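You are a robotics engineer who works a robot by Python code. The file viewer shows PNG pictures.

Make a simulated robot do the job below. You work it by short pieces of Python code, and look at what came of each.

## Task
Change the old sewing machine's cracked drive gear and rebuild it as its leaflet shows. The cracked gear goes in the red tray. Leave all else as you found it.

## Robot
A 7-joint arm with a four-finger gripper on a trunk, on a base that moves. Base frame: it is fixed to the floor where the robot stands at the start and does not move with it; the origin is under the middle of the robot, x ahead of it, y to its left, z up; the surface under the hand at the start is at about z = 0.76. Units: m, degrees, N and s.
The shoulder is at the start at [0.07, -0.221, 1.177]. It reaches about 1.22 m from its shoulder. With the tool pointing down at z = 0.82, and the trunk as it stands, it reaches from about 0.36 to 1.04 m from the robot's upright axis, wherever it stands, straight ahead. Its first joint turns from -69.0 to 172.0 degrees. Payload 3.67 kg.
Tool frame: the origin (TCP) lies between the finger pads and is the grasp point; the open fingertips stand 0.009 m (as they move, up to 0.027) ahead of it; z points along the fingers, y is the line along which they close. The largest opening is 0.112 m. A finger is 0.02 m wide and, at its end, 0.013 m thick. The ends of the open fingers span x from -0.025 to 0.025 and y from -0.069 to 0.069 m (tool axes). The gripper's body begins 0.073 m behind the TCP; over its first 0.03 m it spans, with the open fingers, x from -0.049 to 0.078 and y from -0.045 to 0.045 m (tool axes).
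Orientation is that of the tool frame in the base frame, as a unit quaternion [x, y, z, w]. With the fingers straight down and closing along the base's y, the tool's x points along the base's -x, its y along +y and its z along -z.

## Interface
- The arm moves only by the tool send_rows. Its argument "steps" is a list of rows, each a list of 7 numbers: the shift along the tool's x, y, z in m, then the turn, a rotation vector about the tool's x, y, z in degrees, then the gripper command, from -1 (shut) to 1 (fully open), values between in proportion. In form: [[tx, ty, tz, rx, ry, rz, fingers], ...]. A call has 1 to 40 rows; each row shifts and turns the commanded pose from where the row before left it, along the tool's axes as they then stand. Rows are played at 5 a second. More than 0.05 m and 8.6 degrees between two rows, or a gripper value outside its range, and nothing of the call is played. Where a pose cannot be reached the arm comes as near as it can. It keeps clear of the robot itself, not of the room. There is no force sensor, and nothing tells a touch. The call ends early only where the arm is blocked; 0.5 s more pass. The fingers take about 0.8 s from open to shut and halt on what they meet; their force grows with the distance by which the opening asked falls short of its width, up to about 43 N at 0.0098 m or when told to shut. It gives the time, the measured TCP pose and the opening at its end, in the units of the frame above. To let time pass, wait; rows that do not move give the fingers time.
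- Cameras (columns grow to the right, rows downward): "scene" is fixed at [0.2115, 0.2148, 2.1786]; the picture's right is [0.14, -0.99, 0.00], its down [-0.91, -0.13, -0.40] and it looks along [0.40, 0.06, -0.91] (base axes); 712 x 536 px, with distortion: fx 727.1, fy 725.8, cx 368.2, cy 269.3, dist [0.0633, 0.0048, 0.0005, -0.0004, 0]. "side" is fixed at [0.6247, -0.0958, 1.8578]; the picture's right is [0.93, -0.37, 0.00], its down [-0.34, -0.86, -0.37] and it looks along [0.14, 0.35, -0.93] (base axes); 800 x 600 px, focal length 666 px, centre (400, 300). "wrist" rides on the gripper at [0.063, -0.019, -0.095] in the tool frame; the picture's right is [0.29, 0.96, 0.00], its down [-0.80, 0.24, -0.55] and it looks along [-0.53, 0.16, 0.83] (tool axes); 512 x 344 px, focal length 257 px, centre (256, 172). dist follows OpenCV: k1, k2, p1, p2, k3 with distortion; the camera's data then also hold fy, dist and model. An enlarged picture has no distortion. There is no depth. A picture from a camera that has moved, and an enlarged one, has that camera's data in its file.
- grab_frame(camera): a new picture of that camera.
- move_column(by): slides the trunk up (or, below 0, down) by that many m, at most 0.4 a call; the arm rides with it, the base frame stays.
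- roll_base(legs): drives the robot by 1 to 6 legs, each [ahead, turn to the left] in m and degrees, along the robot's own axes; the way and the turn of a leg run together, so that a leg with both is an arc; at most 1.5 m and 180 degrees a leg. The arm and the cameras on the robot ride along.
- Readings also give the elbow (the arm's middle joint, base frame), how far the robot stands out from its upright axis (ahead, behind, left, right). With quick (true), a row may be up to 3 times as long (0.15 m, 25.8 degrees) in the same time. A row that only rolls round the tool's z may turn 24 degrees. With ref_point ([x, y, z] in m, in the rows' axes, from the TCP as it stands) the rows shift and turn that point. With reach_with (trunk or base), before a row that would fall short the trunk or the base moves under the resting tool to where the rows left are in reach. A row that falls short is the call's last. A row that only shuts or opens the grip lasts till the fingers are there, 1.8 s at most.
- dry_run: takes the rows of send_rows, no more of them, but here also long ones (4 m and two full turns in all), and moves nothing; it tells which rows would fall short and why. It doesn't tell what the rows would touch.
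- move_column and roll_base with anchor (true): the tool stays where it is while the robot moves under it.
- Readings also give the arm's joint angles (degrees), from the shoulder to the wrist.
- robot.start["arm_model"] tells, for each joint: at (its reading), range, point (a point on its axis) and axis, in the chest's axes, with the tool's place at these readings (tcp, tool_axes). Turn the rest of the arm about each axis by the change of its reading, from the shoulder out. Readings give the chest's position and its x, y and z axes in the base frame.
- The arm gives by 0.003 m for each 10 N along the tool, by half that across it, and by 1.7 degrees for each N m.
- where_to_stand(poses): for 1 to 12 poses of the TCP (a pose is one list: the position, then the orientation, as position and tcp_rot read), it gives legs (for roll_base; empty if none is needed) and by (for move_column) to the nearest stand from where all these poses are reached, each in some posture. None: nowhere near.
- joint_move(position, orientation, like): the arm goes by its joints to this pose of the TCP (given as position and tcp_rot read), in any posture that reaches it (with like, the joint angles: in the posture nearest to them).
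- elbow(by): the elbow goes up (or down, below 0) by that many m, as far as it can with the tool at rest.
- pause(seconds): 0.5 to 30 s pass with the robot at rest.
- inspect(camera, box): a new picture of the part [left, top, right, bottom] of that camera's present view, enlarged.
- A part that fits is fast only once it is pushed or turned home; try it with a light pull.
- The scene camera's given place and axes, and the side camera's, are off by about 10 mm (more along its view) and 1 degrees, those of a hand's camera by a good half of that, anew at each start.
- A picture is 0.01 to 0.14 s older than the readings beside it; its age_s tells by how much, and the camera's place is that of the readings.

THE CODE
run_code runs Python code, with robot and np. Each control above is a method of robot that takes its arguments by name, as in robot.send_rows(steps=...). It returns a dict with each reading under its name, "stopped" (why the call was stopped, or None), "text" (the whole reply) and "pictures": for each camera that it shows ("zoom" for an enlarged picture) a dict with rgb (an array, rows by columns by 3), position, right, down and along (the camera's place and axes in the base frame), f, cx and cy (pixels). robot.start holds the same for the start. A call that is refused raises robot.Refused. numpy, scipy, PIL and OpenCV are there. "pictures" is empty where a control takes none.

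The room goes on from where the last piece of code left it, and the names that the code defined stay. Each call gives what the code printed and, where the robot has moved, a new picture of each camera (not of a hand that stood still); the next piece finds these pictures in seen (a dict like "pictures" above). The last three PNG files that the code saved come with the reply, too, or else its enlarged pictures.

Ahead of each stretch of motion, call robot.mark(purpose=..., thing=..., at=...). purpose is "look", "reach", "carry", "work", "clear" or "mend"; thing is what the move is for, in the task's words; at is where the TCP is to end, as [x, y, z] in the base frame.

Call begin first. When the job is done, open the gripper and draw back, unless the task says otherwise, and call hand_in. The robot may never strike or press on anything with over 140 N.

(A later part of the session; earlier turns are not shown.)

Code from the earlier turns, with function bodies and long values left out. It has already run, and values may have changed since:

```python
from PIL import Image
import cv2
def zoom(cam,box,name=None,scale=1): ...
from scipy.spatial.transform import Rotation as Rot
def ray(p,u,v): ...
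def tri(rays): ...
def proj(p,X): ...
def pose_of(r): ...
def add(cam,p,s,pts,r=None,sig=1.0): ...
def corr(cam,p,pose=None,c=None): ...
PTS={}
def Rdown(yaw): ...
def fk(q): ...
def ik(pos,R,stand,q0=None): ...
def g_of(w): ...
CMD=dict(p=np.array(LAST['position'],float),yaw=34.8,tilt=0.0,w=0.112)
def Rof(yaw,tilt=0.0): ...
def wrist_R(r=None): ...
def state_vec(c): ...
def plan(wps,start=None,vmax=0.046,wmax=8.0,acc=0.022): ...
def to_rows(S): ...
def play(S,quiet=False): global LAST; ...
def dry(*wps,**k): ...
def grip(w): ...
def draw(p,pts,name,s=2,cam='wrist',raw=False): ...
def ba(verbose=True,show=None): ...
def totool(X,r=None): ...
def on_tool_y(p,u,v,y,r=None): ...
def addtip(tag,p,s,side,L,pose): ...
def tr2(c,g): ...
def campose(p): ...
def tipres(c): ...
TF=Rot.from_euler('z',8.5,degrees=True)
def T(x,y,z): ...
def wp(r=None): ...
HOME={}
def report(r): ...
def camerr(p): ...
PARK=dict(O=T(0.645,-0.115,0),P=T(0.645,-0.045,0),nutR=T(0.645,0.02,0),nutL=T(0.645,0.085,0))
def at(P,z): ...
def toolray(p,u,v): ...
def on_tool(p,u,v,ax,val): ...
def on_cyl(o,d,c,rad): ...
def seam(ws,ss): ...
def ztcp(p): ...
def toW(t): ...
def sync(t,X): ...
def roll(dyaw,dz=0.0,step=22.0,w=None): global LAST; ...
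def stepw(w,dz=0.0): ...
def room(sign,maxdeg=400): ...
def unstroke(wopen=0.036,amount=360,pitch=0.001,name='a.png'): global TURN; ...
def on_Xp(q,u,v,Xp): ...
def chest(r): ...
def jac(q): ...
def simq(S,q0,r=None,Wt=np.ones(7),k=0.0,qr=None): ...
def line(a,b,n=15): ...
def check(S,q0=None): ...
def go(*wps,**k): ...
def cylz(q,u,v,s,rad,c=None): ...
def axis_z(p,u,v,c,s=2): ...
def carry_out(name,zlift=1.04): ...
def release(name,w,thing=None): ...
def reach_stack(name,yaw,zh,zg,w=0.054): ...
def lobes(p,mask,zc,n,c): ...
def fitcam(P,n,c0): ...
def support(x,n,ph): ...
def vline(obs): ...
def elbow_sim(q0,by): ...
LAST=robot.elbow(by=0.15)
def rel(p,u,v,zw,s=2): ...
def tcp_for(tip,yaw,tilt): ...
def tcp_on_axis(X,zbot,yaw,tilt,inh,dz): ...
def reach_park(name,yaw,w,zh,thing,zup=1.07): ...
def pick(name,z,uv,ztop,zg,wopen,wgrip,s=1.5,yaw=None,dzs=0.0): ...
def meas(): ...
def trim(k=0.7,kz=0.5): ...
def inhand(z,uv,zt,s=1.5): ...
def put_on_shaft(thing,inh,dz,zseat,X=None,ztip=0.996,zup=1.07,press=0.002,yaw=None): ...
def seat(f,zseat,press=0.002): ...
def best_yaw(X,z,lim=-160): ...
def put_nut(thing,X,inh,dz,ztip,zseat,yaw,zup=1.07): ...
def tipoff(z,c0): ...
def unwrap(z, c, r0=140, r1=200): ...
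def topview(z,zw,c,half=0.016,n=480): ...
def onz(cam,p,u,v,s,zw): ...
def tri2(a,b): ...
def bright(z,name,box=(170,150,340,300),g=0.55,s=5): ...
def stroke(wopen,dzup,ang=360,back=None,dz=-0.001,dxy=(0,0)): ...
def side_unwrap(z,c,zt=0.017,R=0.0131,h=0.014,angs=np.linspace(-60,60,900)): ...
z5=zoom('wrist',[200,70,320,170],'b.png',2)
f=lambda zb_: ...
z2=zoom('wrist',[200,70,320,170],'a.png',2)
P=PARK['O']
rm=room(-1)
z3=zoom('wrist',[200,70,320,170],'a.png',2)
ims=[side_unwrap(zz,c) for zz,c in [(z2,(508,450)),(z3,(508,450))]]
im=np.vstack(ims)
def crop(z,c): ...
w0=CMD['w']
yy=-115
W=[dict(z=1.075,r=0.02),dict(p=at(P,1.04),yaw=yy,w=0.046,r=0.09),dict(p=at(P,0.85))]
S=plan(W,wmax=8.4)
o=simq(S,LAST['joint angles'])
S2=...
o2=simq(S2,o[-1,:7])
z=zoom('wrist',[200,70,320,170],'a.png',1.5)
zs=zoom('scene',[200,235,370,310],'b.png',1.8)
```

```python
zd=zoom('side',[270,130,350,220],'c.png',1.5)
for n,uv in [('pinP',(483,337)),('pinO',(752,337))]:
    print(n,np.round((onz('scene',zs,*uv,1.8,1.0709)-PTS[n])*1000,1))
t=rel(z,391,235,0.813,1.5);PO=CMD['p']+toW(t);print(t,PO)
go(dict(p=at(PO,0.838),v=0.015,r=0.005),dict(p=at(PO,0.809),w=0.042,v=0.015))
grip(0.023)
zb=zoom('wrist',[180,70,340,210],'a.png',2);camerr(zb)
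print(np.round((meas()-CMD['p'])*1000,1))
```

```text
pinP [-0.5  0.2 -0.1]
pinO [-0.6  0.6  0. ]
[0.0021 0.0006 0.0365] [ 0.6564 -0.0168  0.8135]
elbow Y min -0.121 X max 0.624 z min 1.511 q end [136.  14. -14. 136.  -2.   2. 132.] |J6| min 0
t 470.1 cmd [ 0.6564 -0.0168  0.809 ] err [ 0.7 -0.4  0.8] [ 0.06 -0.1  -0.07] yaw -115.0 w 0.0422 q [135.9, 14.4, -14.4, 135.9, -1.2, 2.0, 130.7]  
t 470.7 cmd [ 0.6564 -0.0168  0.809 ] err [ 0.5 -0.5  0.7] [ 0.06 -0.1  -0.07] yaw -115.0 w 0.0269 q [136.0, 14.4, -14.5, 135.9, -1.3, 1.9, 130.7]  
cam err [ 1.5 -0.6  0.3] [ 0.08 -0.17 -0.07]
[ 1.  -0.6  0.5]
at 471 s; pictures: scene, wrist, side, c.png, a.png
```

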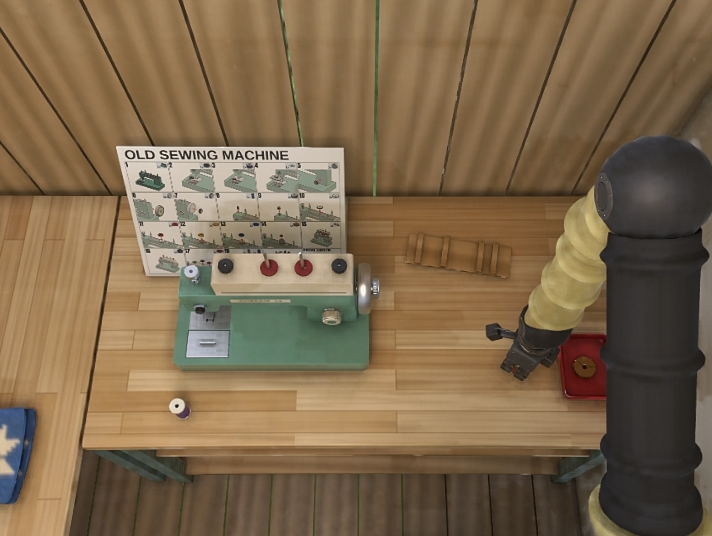

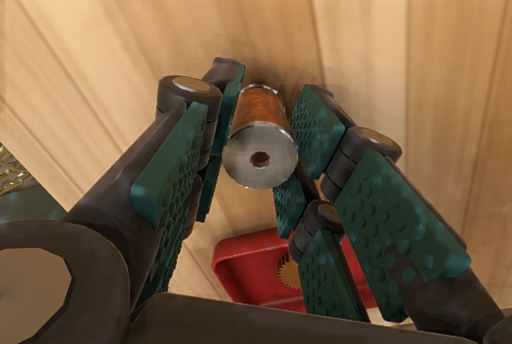

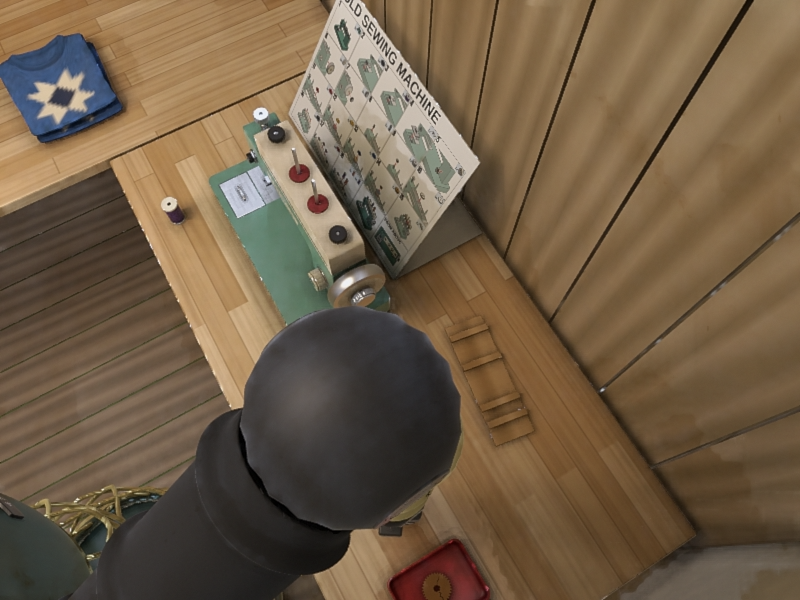

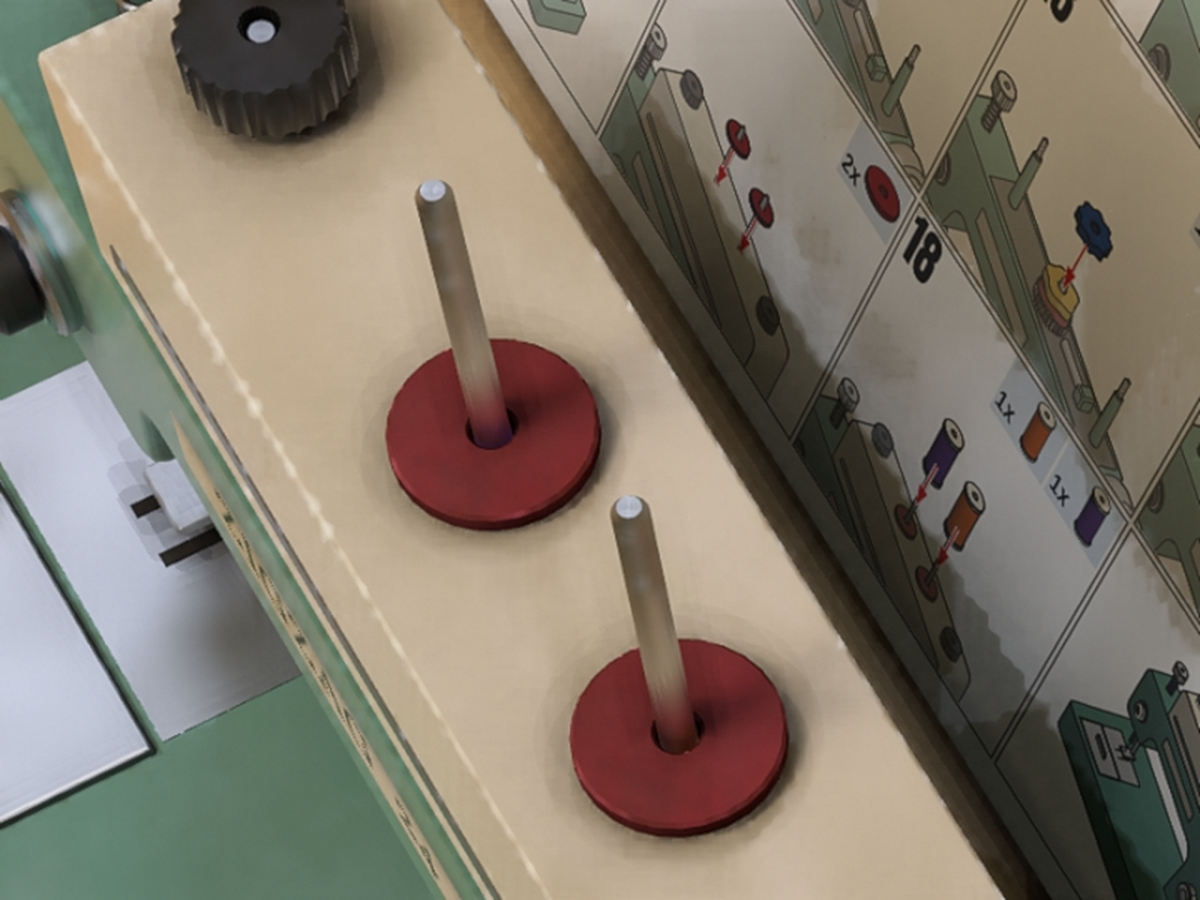

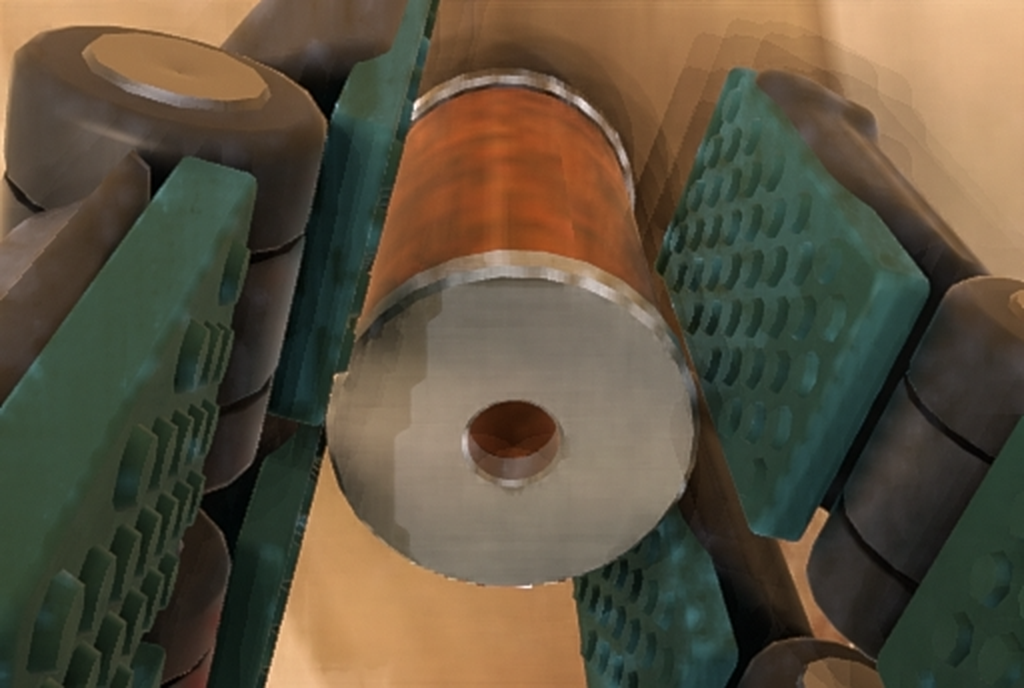

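```python
from scipy.optimize import least_squares
def fitc(z,pts,zt,s=2,R=None):
    Q=np.array([on_tool(z,u/s,v/s,2,zt)[:2] for u,v in pts])
    if R is None: r=least_squares(lambda x:np.linalg.norm(Q-x[:2],axis=1)-x[2],[0,0,0.014])
    else: r=least_squares(lambda x:np.linalg.norm(Q-x[:2],axis=1)-R,[0,0])
    return r.x,np.abs(r.fun).max()
top=inhand(zb,(513,444),-0.0035,2)
print(fitc(zb,[(327,420),(698,430),(520,587),(400,545),(640,545)],-0.003))
print(fitc(zb,[(414,103),(460,76),(510,68),(570,85),(615,128),(633,175)],0.049))
PIN={}
for n,a,b in [('pinP',(483,337),(432,190)),('pinO',(752,337),(628,507))]:
    Pp,res=tri2(ray(corr('scene',zs),a[0]/1.8,a[1]/1.8),ray(corr('side',zd),b[0]/1.5,b[1]/1.5));print(n,Pp,np.round((Pp-PTS[n])*1000,1),res);PIN[n]=Pp
```

```text
in hand [-0.0006  0.0003 -0.0035]
(array([-0.0002,  0.0001,  0.0143]), np.float64(0.0004867654298535747))
(array([-0.0004, -0.0001,  0.0146]), np.float64(3.211836542400294e-05))
pinP [0.6961 0.4618 1.0714] [-0.6  0.2  0.4] [np.float64(0.07730549076495177), np.float64(0.0773054907651887)]
pinO [0.7049 0.4032 1.0706] [-0.5  0.6 -0.3] [np.float64(0.03533906192515326), np.float64(0.03533906192540765)]
at 471 s; pictures: none, as the robot has not moved
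```

```python
inh=np.array([-0.0004,0.0002,0]);dzS=0.0495;y=-100.0
XO=np.array([0.7050,0.4031,1.0709])
f=lambda zb_:tcp_on_axis(XO,zb_,y,0,inh,dzS)
zup=1.155
W=[dict(dp=[0,0,0.03],v=0.025,r=0.01),dict(p=at(CMD['p']*0.55+f(0)*0.45,zup-0.01),yaw=-106,r=0.1),dict(p=at(f(0),zup),yaw=y,r=0.02),dict(p=f(1.0709+0.014),v=0.02),dict(p=f(1.0709+0.005),v=0.01)]
S=plan(W,wmax=8.4);o=simq(S,LAST['joint angles']);print(np.c_[TF.inv().apply(S[:,:3]),o].round(2))
robot.mark(purpose='carry',thing='orange spool',at=list(f(1.0125)))
go(*W,wmax=8.4)
print(np.round((meas()-CMD['p'])*1000,1))
z=zoom('wrist',[180,40,340,210],'a.png',2);camerr(z)
zs=zoom('scene',[265,215,335,285],'b.png',1.5)
zd=zoom('side',[270,130,350,220],'c.png',1.5)
```

```text
[[  0.65  -0.11   0.81 135.94  14.29 -14.34 135.82  -1.19   1.67 130.81   0.62  -0.12   1.51]
 [  0.65  -0.11   0.83 138.27  13.73 -14.88 136.48  -1.2    0.01 130.8    0.61  -0.12   1.53]
 [  0.65  -0.1    0.86 142.23  11.82 -14.71 136.99  -0.77  -3.7  131.22   0.58  -0.11   1.55]
 [  0.66  -0.08   0.9  146.81   8.82 -13.2  136.64   0.11  -9.16 132.15   0.55  -0.1    1.59]
 [  0.66  -0.06   0.93 151.16   6.16 -11.48 135.68   0.9  -14.9  133.07   0.51  -0.09   1.61]
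 [  0.67  -0.03   0.97 155.17   3.89  -9.63 134.13   1.59 -20.77 133.94   0.47  -0.08   1.63]
 [  0.67  -0.01   1.01 158.75   1.97  -7.75 132.04   2.21 -26.66 134.74   0.44  -0.08   1.65]
 [  0.68   0.01   1.05 161.84   0.39  -5.89 129.43   2.75 -32.49 135.46   0.41  -0.08   1.66]
 [  0.69   0.04   1.09 164.15  -1.    -3.92 126.22   3.31 -38.07 136.2    0.38  -0.07   1.67]
 [  0.7    0.07   1.12 164.94  -2.44  -1.57 122.2    4.08 -42.86 137.16   0.37  -0.06   1.67]
 [  0.71   0.11   1.14 164.18  -4.01   0.93 117.64   4.98 -46.55 138.28   0.37  -0.05   1.66]
 [  0.72   0.16   1.15 162.17  -5.72   3.26 112.84   5.88 -49.13 139.47   0.38  -0.02   1.66]
 [  0.73   0.2    1.15 159.51  -7.52   5.23 107.87   6.67 -51.14 140.64   0.39   0.     1.65]
 [  0.74   0.24   1.15 156.7   -9.35   6.81 102.5    7.27 -53.35 141.74   0.4    0.03   1.63]
 [  0.75   0.29   1.15 153.89 -11.04   7.94  97.27   7.66 -55.43 142.7    0.41   0.05   1.62]
 [  0.76   0.29   1.13 152.17 -11.61   8.16  96.73   7.82 -54.16 142.85   0.42   0.06   1.61]
 [  0.76   0.29   1.13 151.62 -11.7    8.15  97.11   7.86 -53.22 142.82   0.42   0.06   1.61]]
elbow Y min -0.116 X max 0.624 z min 1.511 q end [152. -12.   8.  97.   8. -53. 143.] |J6| min 2
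t 474.5 cmd [0.7049 0.4035 1.1254] err [ 0.4  0.6 -0.3] [ 0.07 -0.09 -0.14] yaw -100.0 w 0.0269 q [151.4, -10.3, 9.6, 97.4, 5.3, -52.7, 145.1]  
[-0.1  0.3 -0.4]
cam err [-0.6  0.1 -0.4] [ 0.04 -0.12 -0.22]
at 475 s; pictures: scene, wrist, side, a.png, b.png, c.png
```

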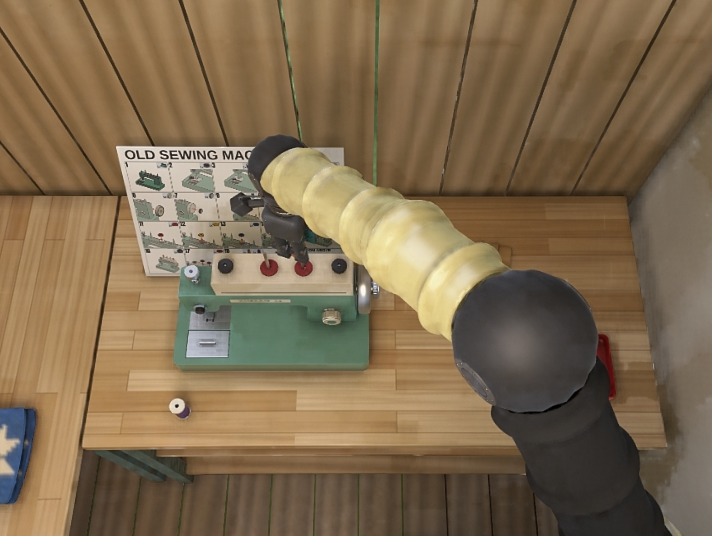

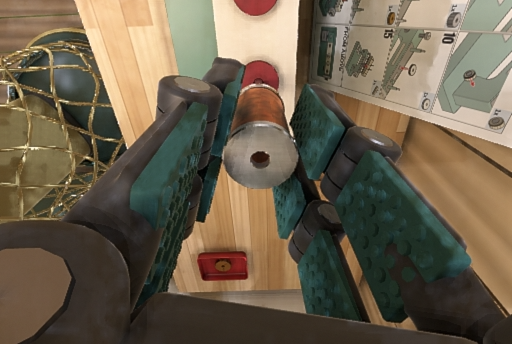

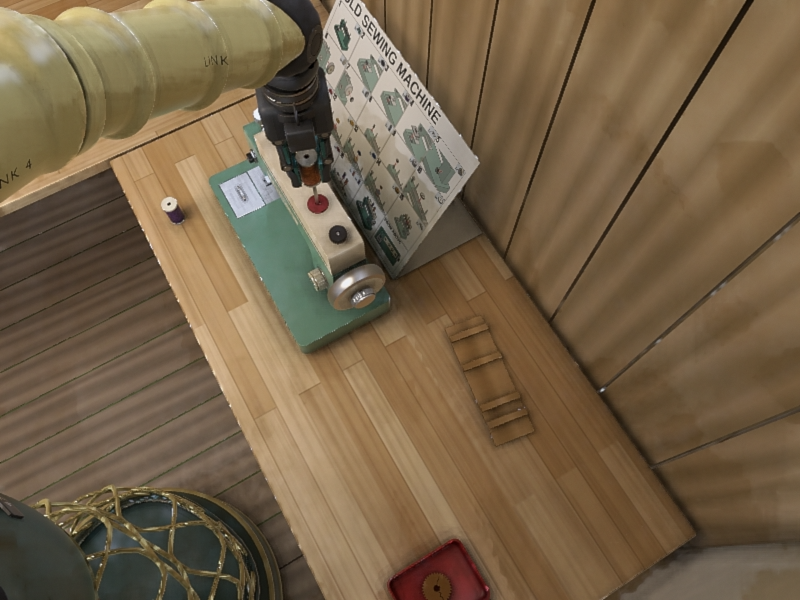

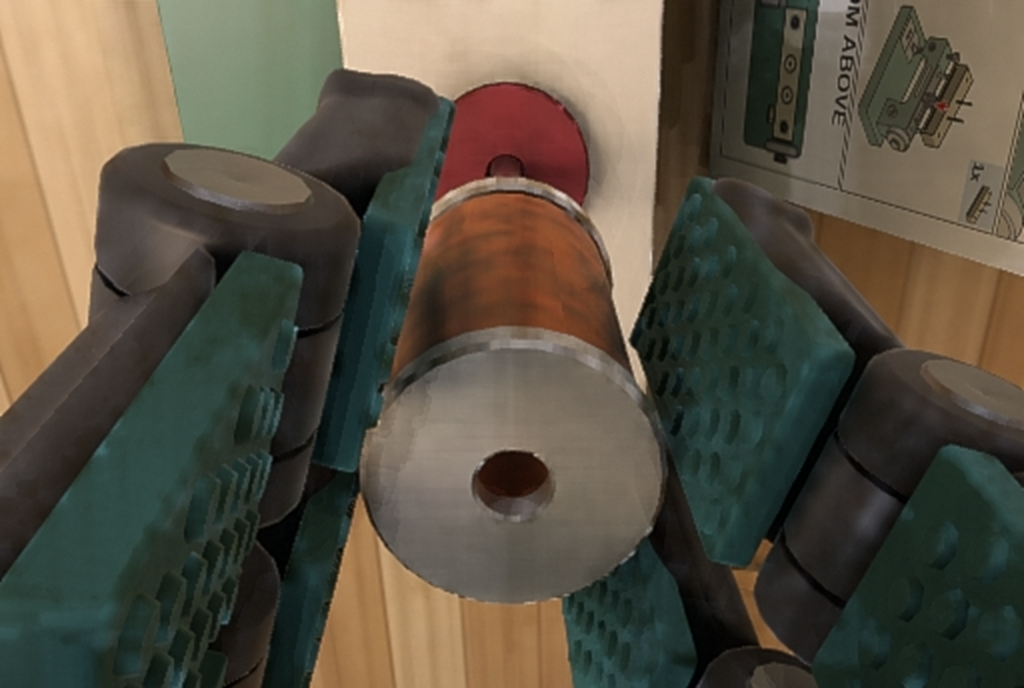

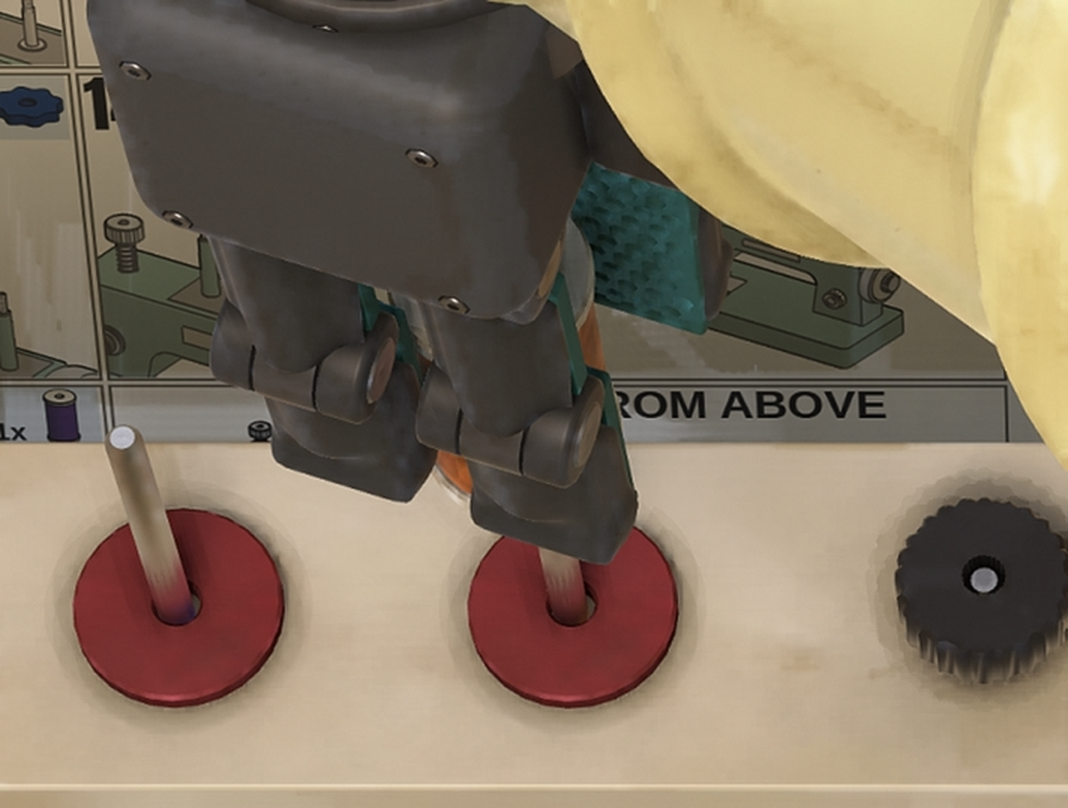

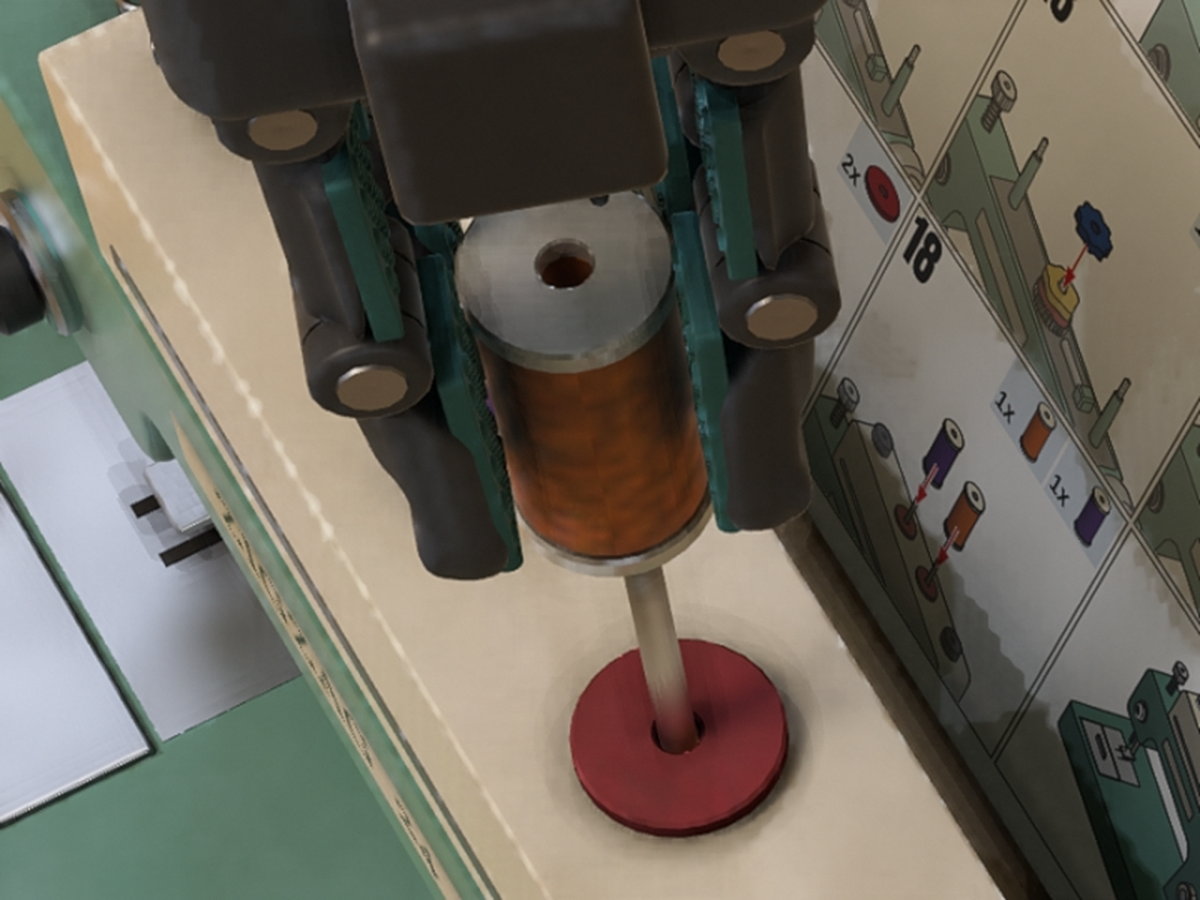

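```python
Pt=onz('side',zd,565,264,1.5,1.1285);print('side',np.round((Pt-XO)*1000,1))
print('wrist pin base',rel(z,506,170,1.0125,2), 'spool top',on_tool(z,513/2,485/2,2,-0.0035))
```

```text
side [-1.5  1.1 57.6]
wrist pin base [-0.0005  0.0011  0.1125] spool top [-0.0003 -0.0001 -0.0035]
at 475 s; pictures: none, as the robot has not moved
```

```python
CMD['p']+=np.array([-0.0010,0.0004,0])
go(dict(p=f(1.0709+0.002),v=0.003),dict(p=f(1.0709-0.006),v=0.004))
e=meas()-CMD['p'];print(np.round(e*1000,1))
z=zoom('wrist',[180,40,340,210],'a.png',2)
print('spool top',on_tool(z,513/2,485/2,2,-0.0035))
zd=zoom('side',[270,130,350,220],'c.png',1.5)
```

```text
elbow Y min 0.052 X max 0.437 z min 1.603 q end [151. -10.  10.  98.   5. -52. 145.] |J6| min 52
t 475.7 cmd [0.7049 0.4035 1.1144] err [1.5 0.1 0.2] [ 0.07 -0.09 -0.14] yaw -100.0 w 0.0269 q [150.8, -10.3, 9.4, 97.8, 5.4, -51.7, 144.8]  
[ 1.9 -0.1 -0.3]
spool top [-0.0003 -0.0001 -0.0035]
at 476 s; pictures: scene, wrist, side, a.png, c.png
```

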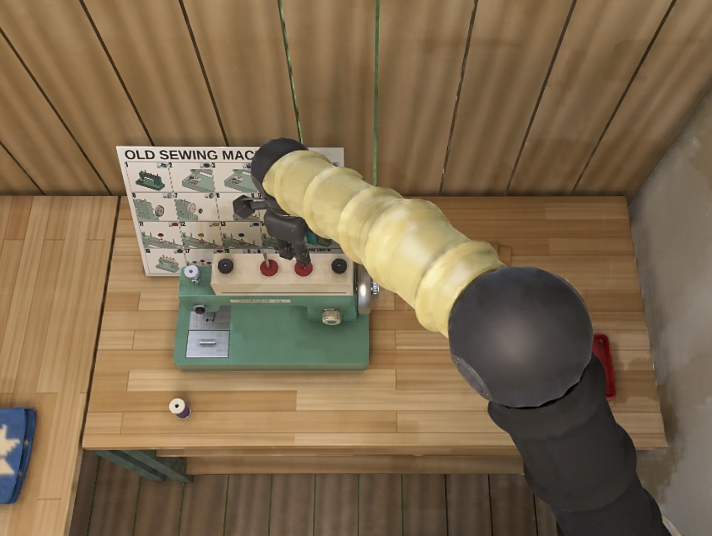

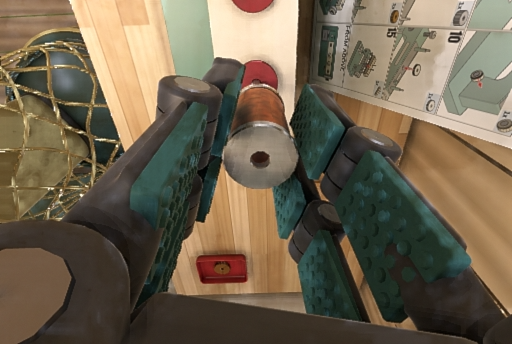

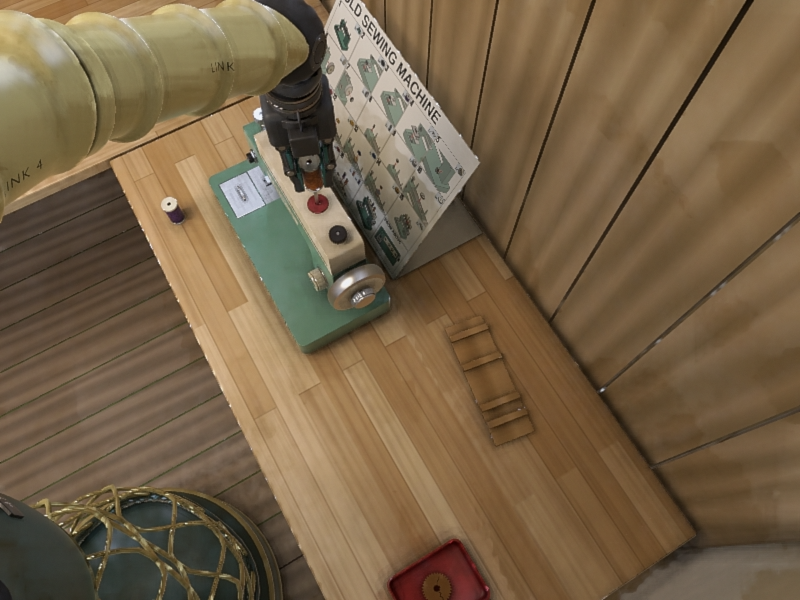

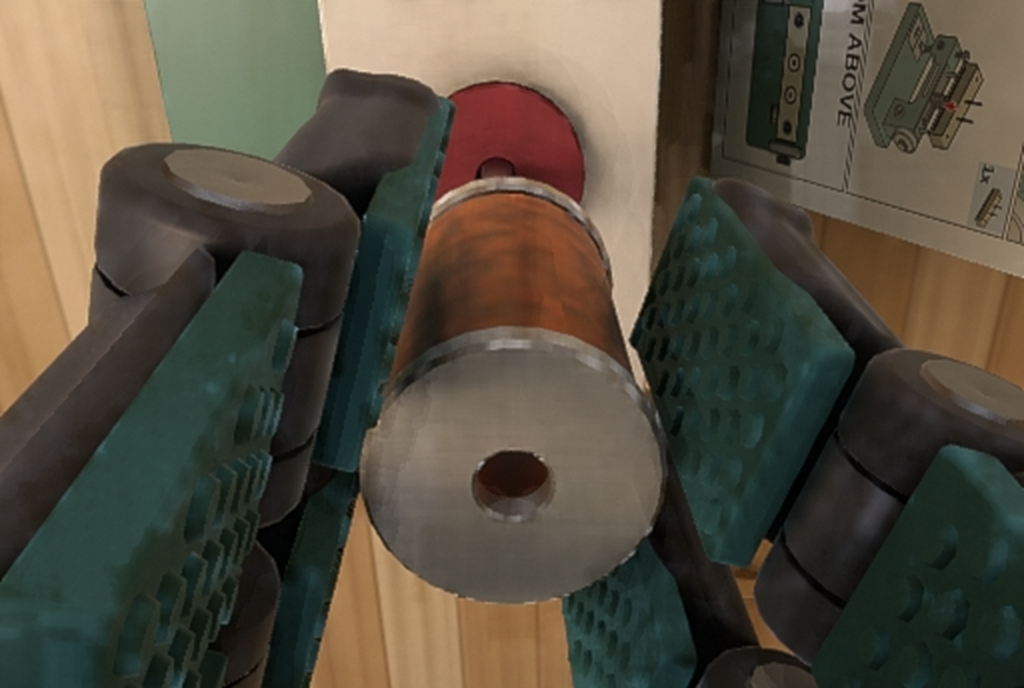

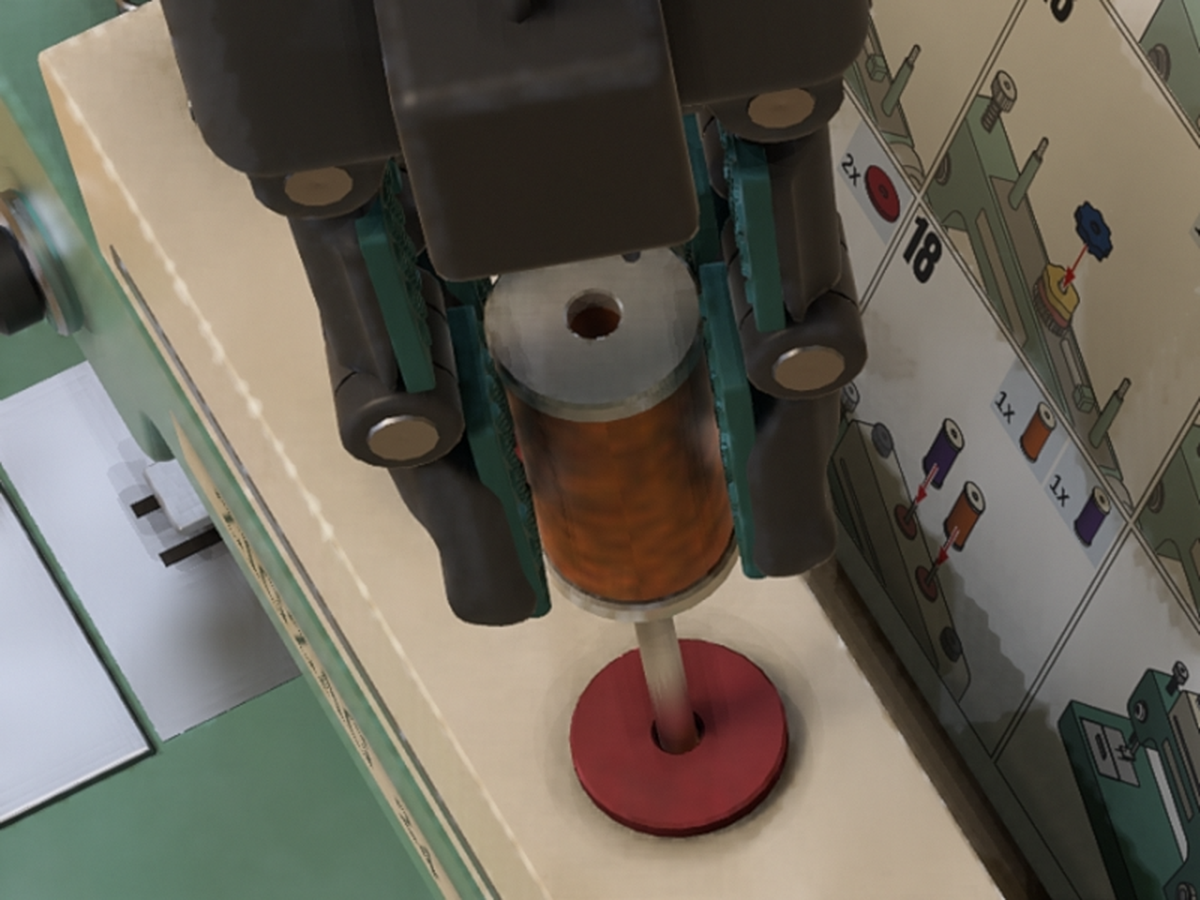

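```python
print('wrist pin base',rel(z,496,174,1.0125,2))
CMD['p']+=np.array([0.0005,0,0])
go(dict(p=f(1.052),v=0.012),dict(p=f(1.017),v=0.012),dict(p=f(1.0115),v=0.004))
e=meas()-CMD['p'];print(np.round(e*1000,1))
z=zoom('wrist',[180,40,340,210],'a.png',2)
zd=zoom('side',[270,130,350,220],'c.png',1.5)
```

```text
wrist pin base [ 0.0009 -0.0013  0.1015]
elbow Y min 0.055 X max 0.456 z min 1.585 q end [147. -11.   9.  99.   6. -47. 145.] |J6| min 47
t 477.3 cmd [0.7049 0.4035 1.061 ] err [ 1.4 -1.2 -0.3] [ 0.05 -0.41 -0.14] yaw -100.0 w 0.0269 q [147.4, -10.9, 9.2, 99.5, 5.4, -46.4, 144.8]  
[ 1.4 -1.3 -0. ]
at 477 s; pictures: scene, wrist, side, a.png, c.png
```

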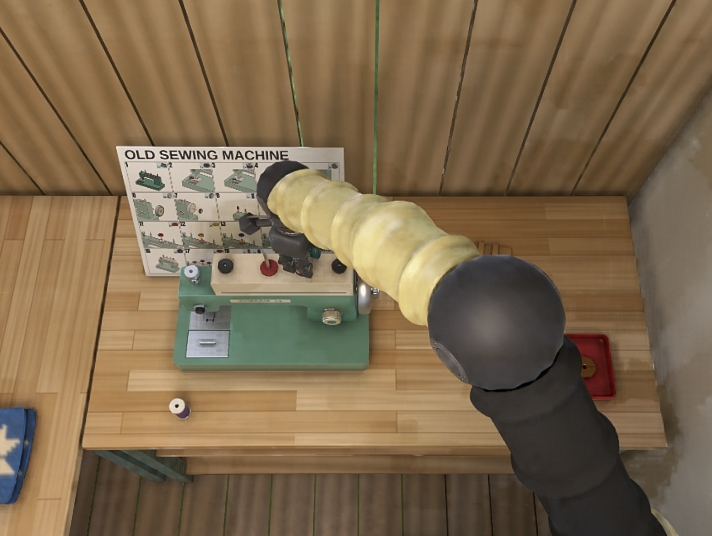

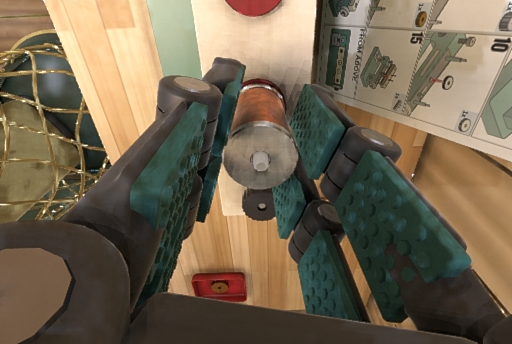

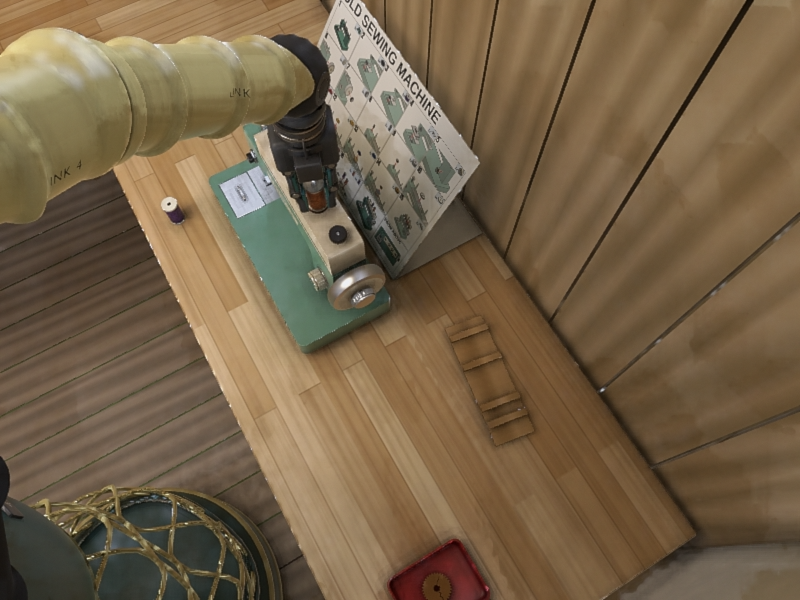

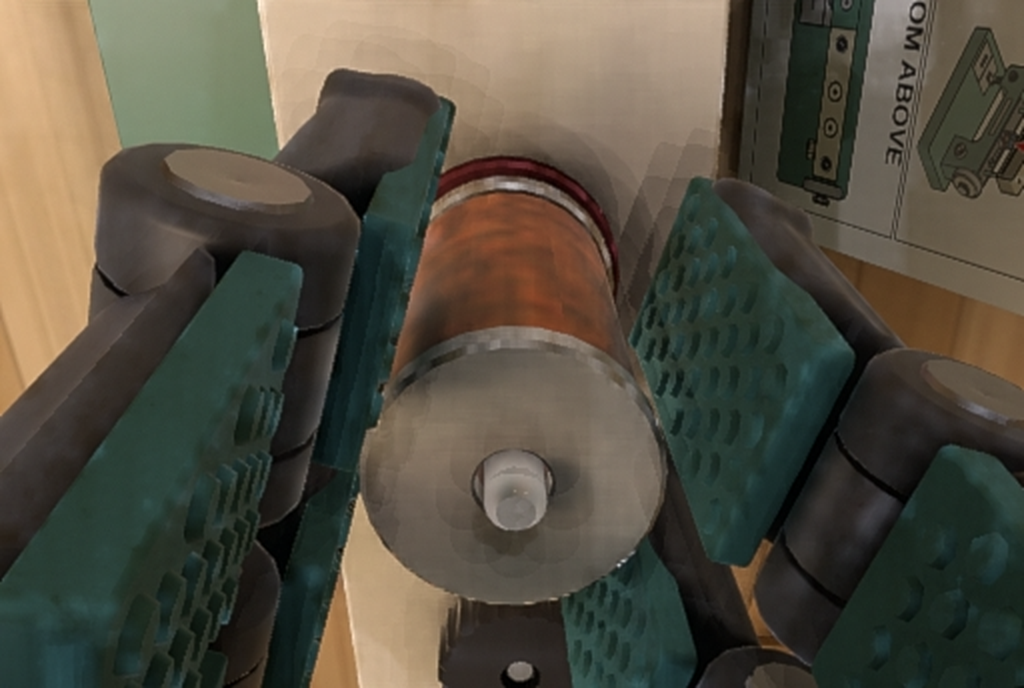

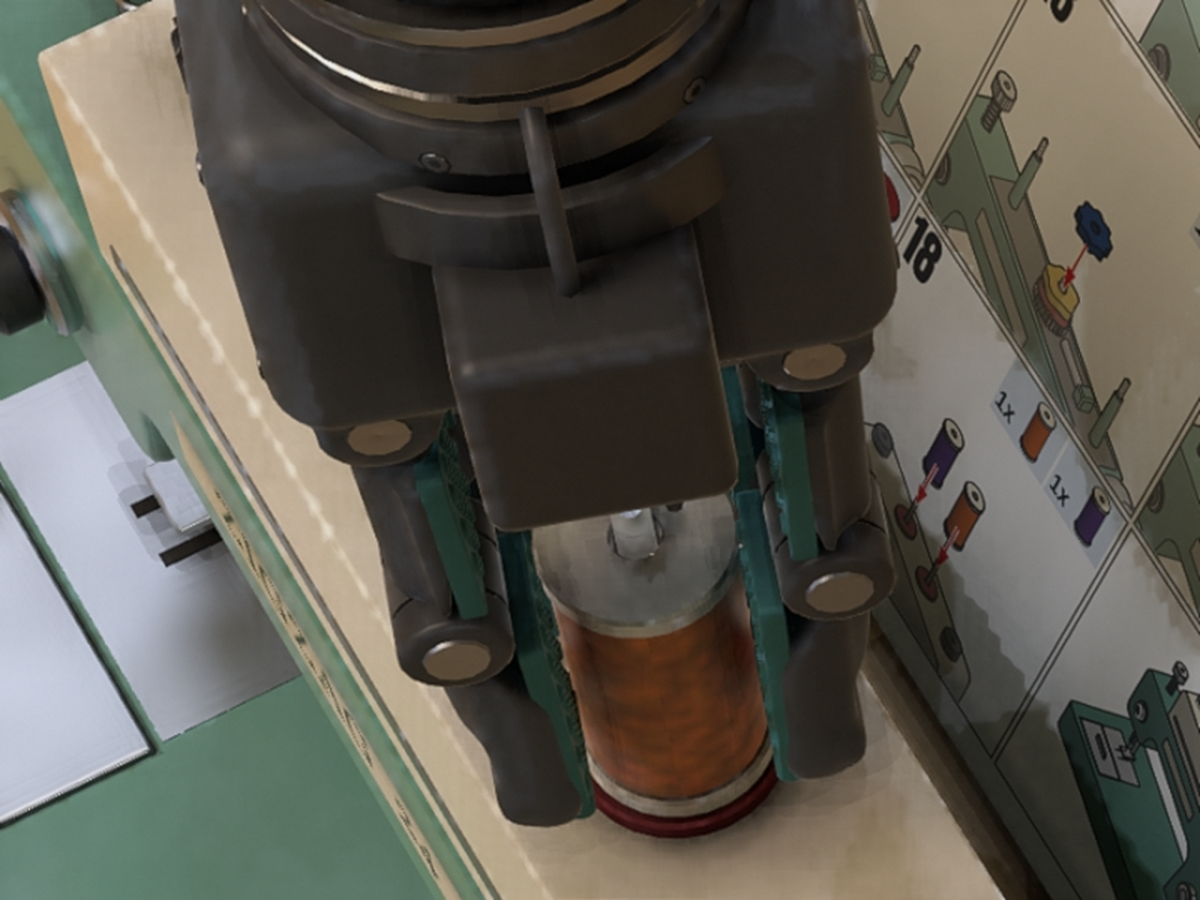

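```python
go(dict(dp=[0,0,-0.0012],v=0.003))
robot.mark(purpose='clear',thing='orange spool',at=list(at(CMD['p'],1.12)))
CMD['p']+=np.array([0.0008,-0.0006,0])
stepw(0.046)
P=PARK['P'];print(P)
robot.mark(purpose='reach',thing='purple spool',at=list(at(P,0.809)))
W=[dict(z=1.125,r=0.015),dict(p=at(P,1.09),yaw=-90,r=0.09),dict(p=at(P,0.85))]
S=plan(W,wmax=8.4);print(S[:8].round(3))
go(*W,wmax=8.4)
z=zoom('wrist',[200,70,320,170],'a.png',1.5);camerr(z)
zs=zoom('scene',[200,235,370,310],'b.png',1.8)
```

```text
elbow Y min 0.071 X max 0.457 z min 1.585 q end [147. -11.   9.  99.   5. -47. 145.] |J6| min 47
t 477.6 cmd [0.7049 0.4035 1.0598] err [ 1.4 -1.2  0.9] [-0.03 -0.32 -0.14] yaw -100.0 w 0.0269 q [147.4, -10.9, 9.2, 99.5, 5.4, -46.5, 144.8]  
t 478.4 cmd [0.7057 0.4029 1.0598] err [ 0.4 -2.1 -1. ] [-0.03 -0.32 -0.14] yaw -100.0 w 0.0463 q [147.3, -10.9, 9.2, 99.6, 5.4, -46.3, 144.7]  
[0.474  0.6168 0.    ]
[[   0.706    0.403    1.06  -100.       0.       0.046]
 [   0.706    0.403    1.076 -100.       0.       0.046]
 [   0.706    0.403    1.112  -99.999    0.       0.046]
 [   0.679    0.428    1.121  -98.833    0.       0.046]
 [   0.646    0.458    1.116  -97.444    0.       0.046]
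 [   0.614    0.487    1.111  -96.055    0.       0.046]
 [   0.582    0.517    1.106  -94.666    0.       0.046]
 [   0.55     0.547    1.101  -93.278    0.       0.046]]
elbow Y min 0.056 X max 0.473 z min 1.459 q end [130. -23.  26.  87.  -5. -38. 166.] |J6| min 38
t 480.9 cmd [0.474  0.6168 0.85  ] err [ 29.7 -26.8 234.2] [ 0.08 -0.24 -1.46] yaw -90.0 w 0.0463 q [143.2, -14.6, 36.4, 88.8, -14.0, -54.0, 172.0]  
cam err [ 30.7 -27.1 233.6] [ 0.14 -0.18 -1.49]
at 481 s; pictures: scene, wrist, side, a.png, b.png
```

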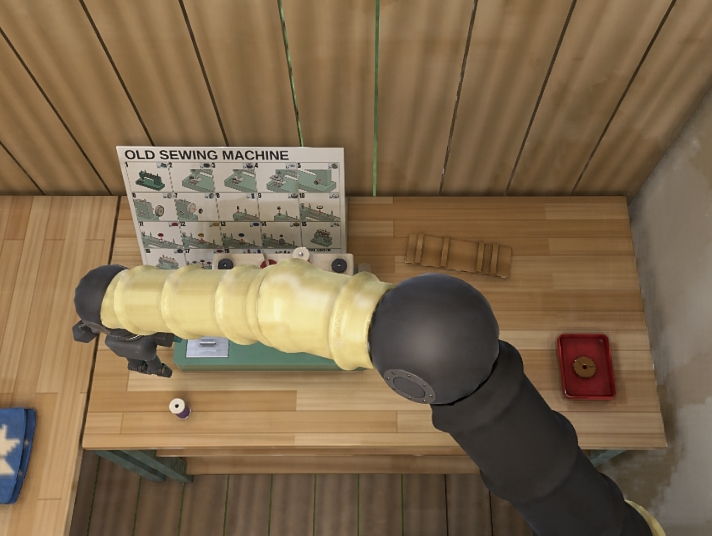

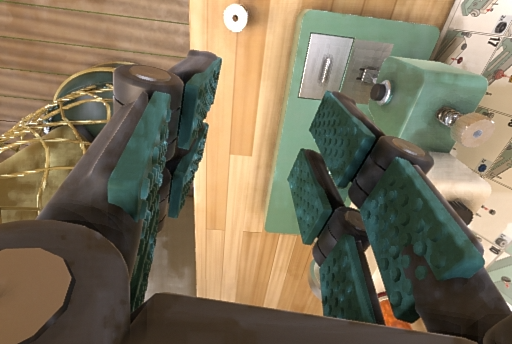

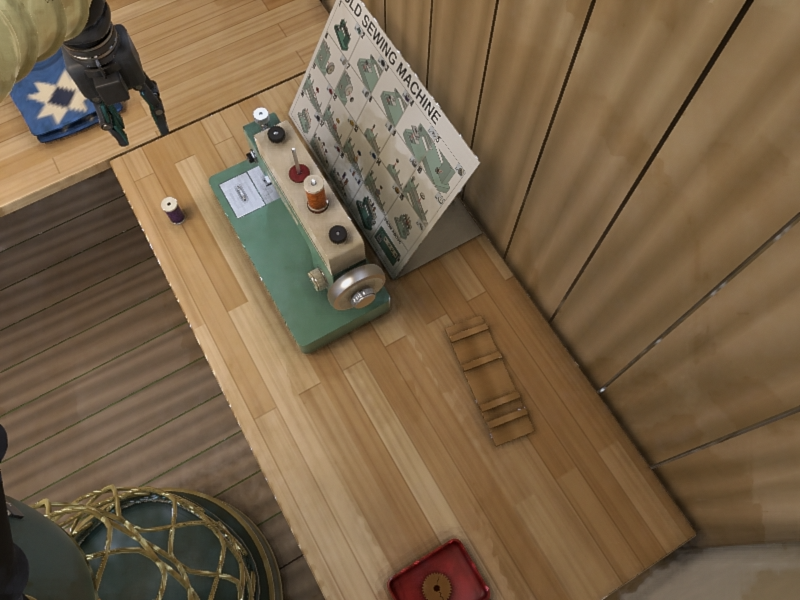

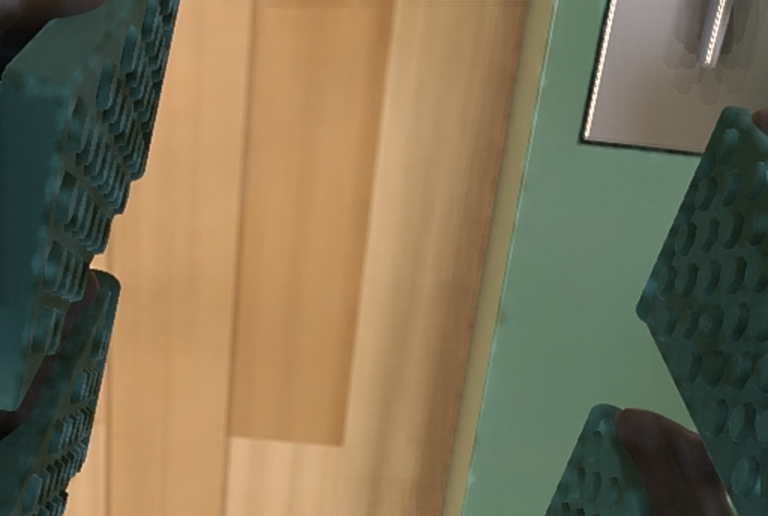

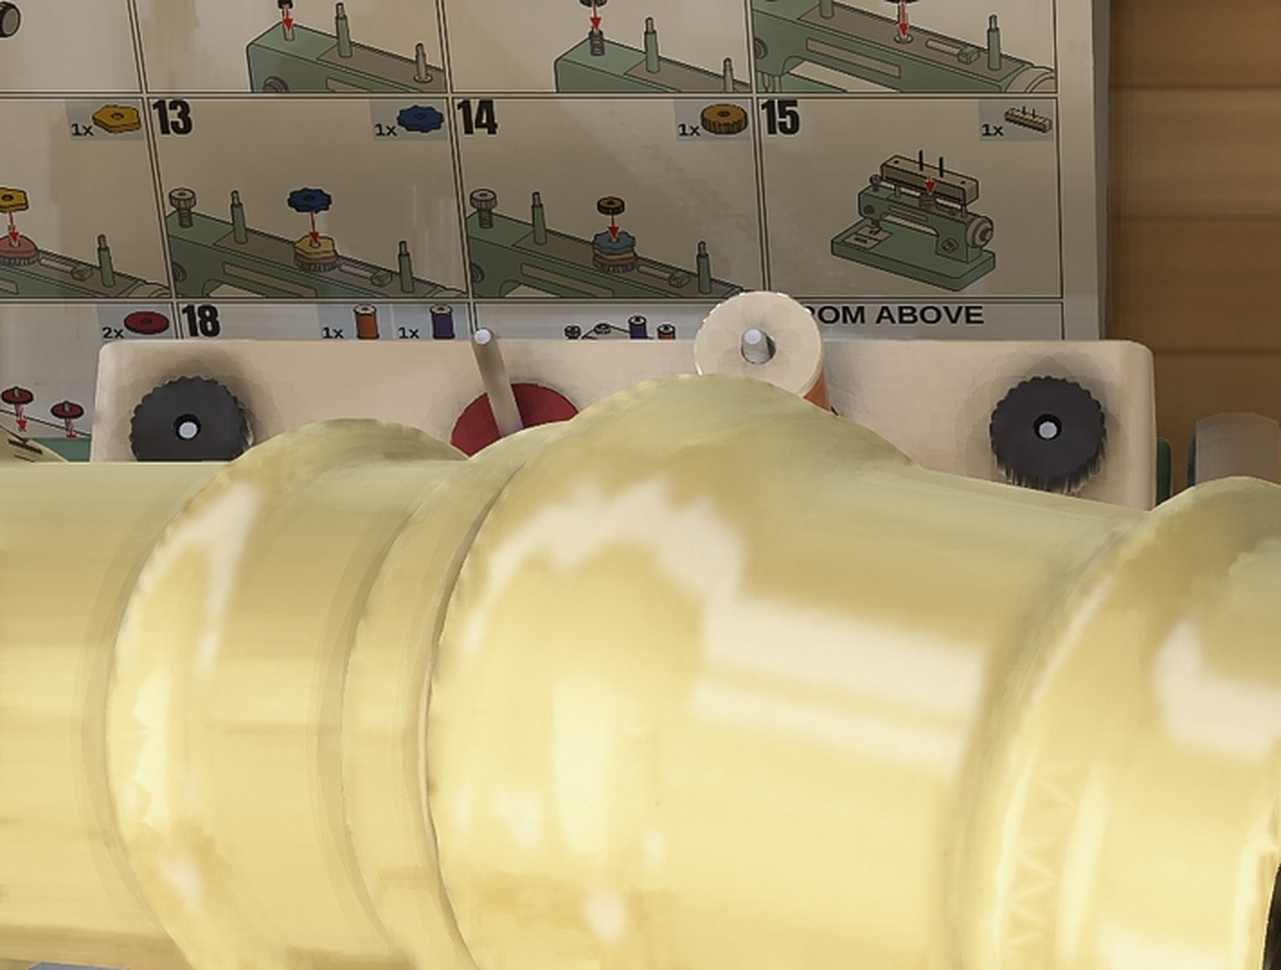

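```python
print(LAST['text'])
pm=meas();Rm=Rot.from_quat(LAST['tcp_rot'])
dy=(Rm*Rof(-90,0).inv()).as_rotvec(degrees=True);print(pm,dy)
print(S.round(4))
```

```text
clock: 480.9
position: [0.5037, 0.59, 1.0842]
tcp_rot: [0.716, 0.698, 0.002, 0.001]
gripper_width: 0.0463
joint angles: [143.2, -14.6, 36.4, 88.8, -14.0, -54.0, 172.0]
elbow: [0.4235, 0.1854, 1.5576]
out of reach, approached as far as the arm can: row 9 (row 9: the arm would meet the robot's body; short by 0.023 m and 1.0 degrees)
joints allow a turn about the tool's z of: [0.0, -360.0]
trunk travel left (down, up): [-0.625, 0.215]
robot x, y, heading: [0.0625, 0.0191, 34.7]
stands out: [0.753, 0.28, 0.301, 0.303]
chest position: [0.0667, 0.0196, 1.1768]
chest axes: [[0.8217, 0.5699, -0.0001], [-0.5699, 0.8217, 0.0001], [0.0001, 0.0, 1.0]]
[0.5042 0.5899 1.0839] [ 0.081  -0.2431 -1.4587]
[[   0.7057    0.4029    1.0598 -100.        0.        0.046 ]
 [   0.7057    0.4029    1.0756 -100.        0.        0.046 ]
 [   0.7056    0.403     1.1116  -99.9986    0.        0.046 ]
 [   0.6786    0.4279    1.1209  -98.8333    0.        0.046 ]
 [   0.6465    0.4576    1.1161  -97.4444    0.        0.046 ]
 [   0.6143    0.4873    1.1112  -96.0554    0.        0.046 ]
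 [   0.5821    0.517     1.1063  -94.6665    0.        0.046 ]
 [   0.55      0.5467    1.1015  -93.2775    0.        0.046 ]
 [   0.5182    0.5761    1.0937  -91.905     0.        0.046 ]
 [   0.491     0.6012    1.0707  -90.731     0.        0.046 ]
 [   0.4765    0.6146    1.0319  -90.1069    0.        0.046 ]
 [   0.474     0.6168    0.988   -90.        0.        0.046 ]
 [   0.474     0.6168    0.944   -90.        0.        0.046 ]
 [   0.474     0.6168    0.8999  -90.        0.        0.046 ]
 [   0.474     0.6168    0.8649  -90.        0.        0.046 ]
 [   0.474     0.6168    0.85    -90.        0.        0.046 ]]
at 481 s; pictures: none, as the robot has not moved
```

```python
CMD.update(p=pm.copy(),yaw=-91.3,tilt=0.0)
for yy in (-55,-40,-20):
    W=[dict(p=at(P,1.0),yaw=yy,r=0.05),dict(p=at(P,0.865))]
    S=plan(W,wmax=8.4);o=check(S);print(yy,len(S),robot.dry_run(steps=to_rows(S))['text'])
    S2=plan(W+[dict(z=0.809),dict(z=0.84),dict(p=at(P*0.8+HOME['P']*0.2,1.15),r=0.09),dict(p=at(HOME['P'],1.155),yaw=-65,r=0.02),dict(z=1.06)],wmax=8.4)
    o=check(S2);print(len(S2),robot.dry_run(steps=to_rows(S2))['text'])
```

```text
elbow Y min 0.121 X max 0.513 z min 1.425 q end [124. -20.  36.  87. -29. -41. 149.] |J6| min 41
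-55 10 every row is in reach
elbow Y min -0.028 X max 0.577 z min 1.413 q end [137.   5.  32.  93. -30. -54. 140.] |J6| min 40
25 every row is in reach
elbow Y min 0.121 X max 0.530 z min 1.418 q end [123. -18.  38.  87. -35. -43. 137.] |J6| min 43
-40 12 every row is in reach
elbow Y min -0.034 X max 0.574 z min 1.400 q end [138.   5.  32.  92. -30. -56. 140.] |J6| min 41
26 every row is in reach
elbow Y min 0.121 X max 0.552 z min 1.414 q end [122. -15.  42.  87. -41. -46. 121.] |J6| min 46
-20 14 every row is in reach
elbow Y min -0.030 X max 0.579 z min 1.398 q end [137.   5.  32.  93. -31. -55. 140.] |J6| min 44
29 every row is in reach
at 481 s; pictures: scene, wrist, side
```

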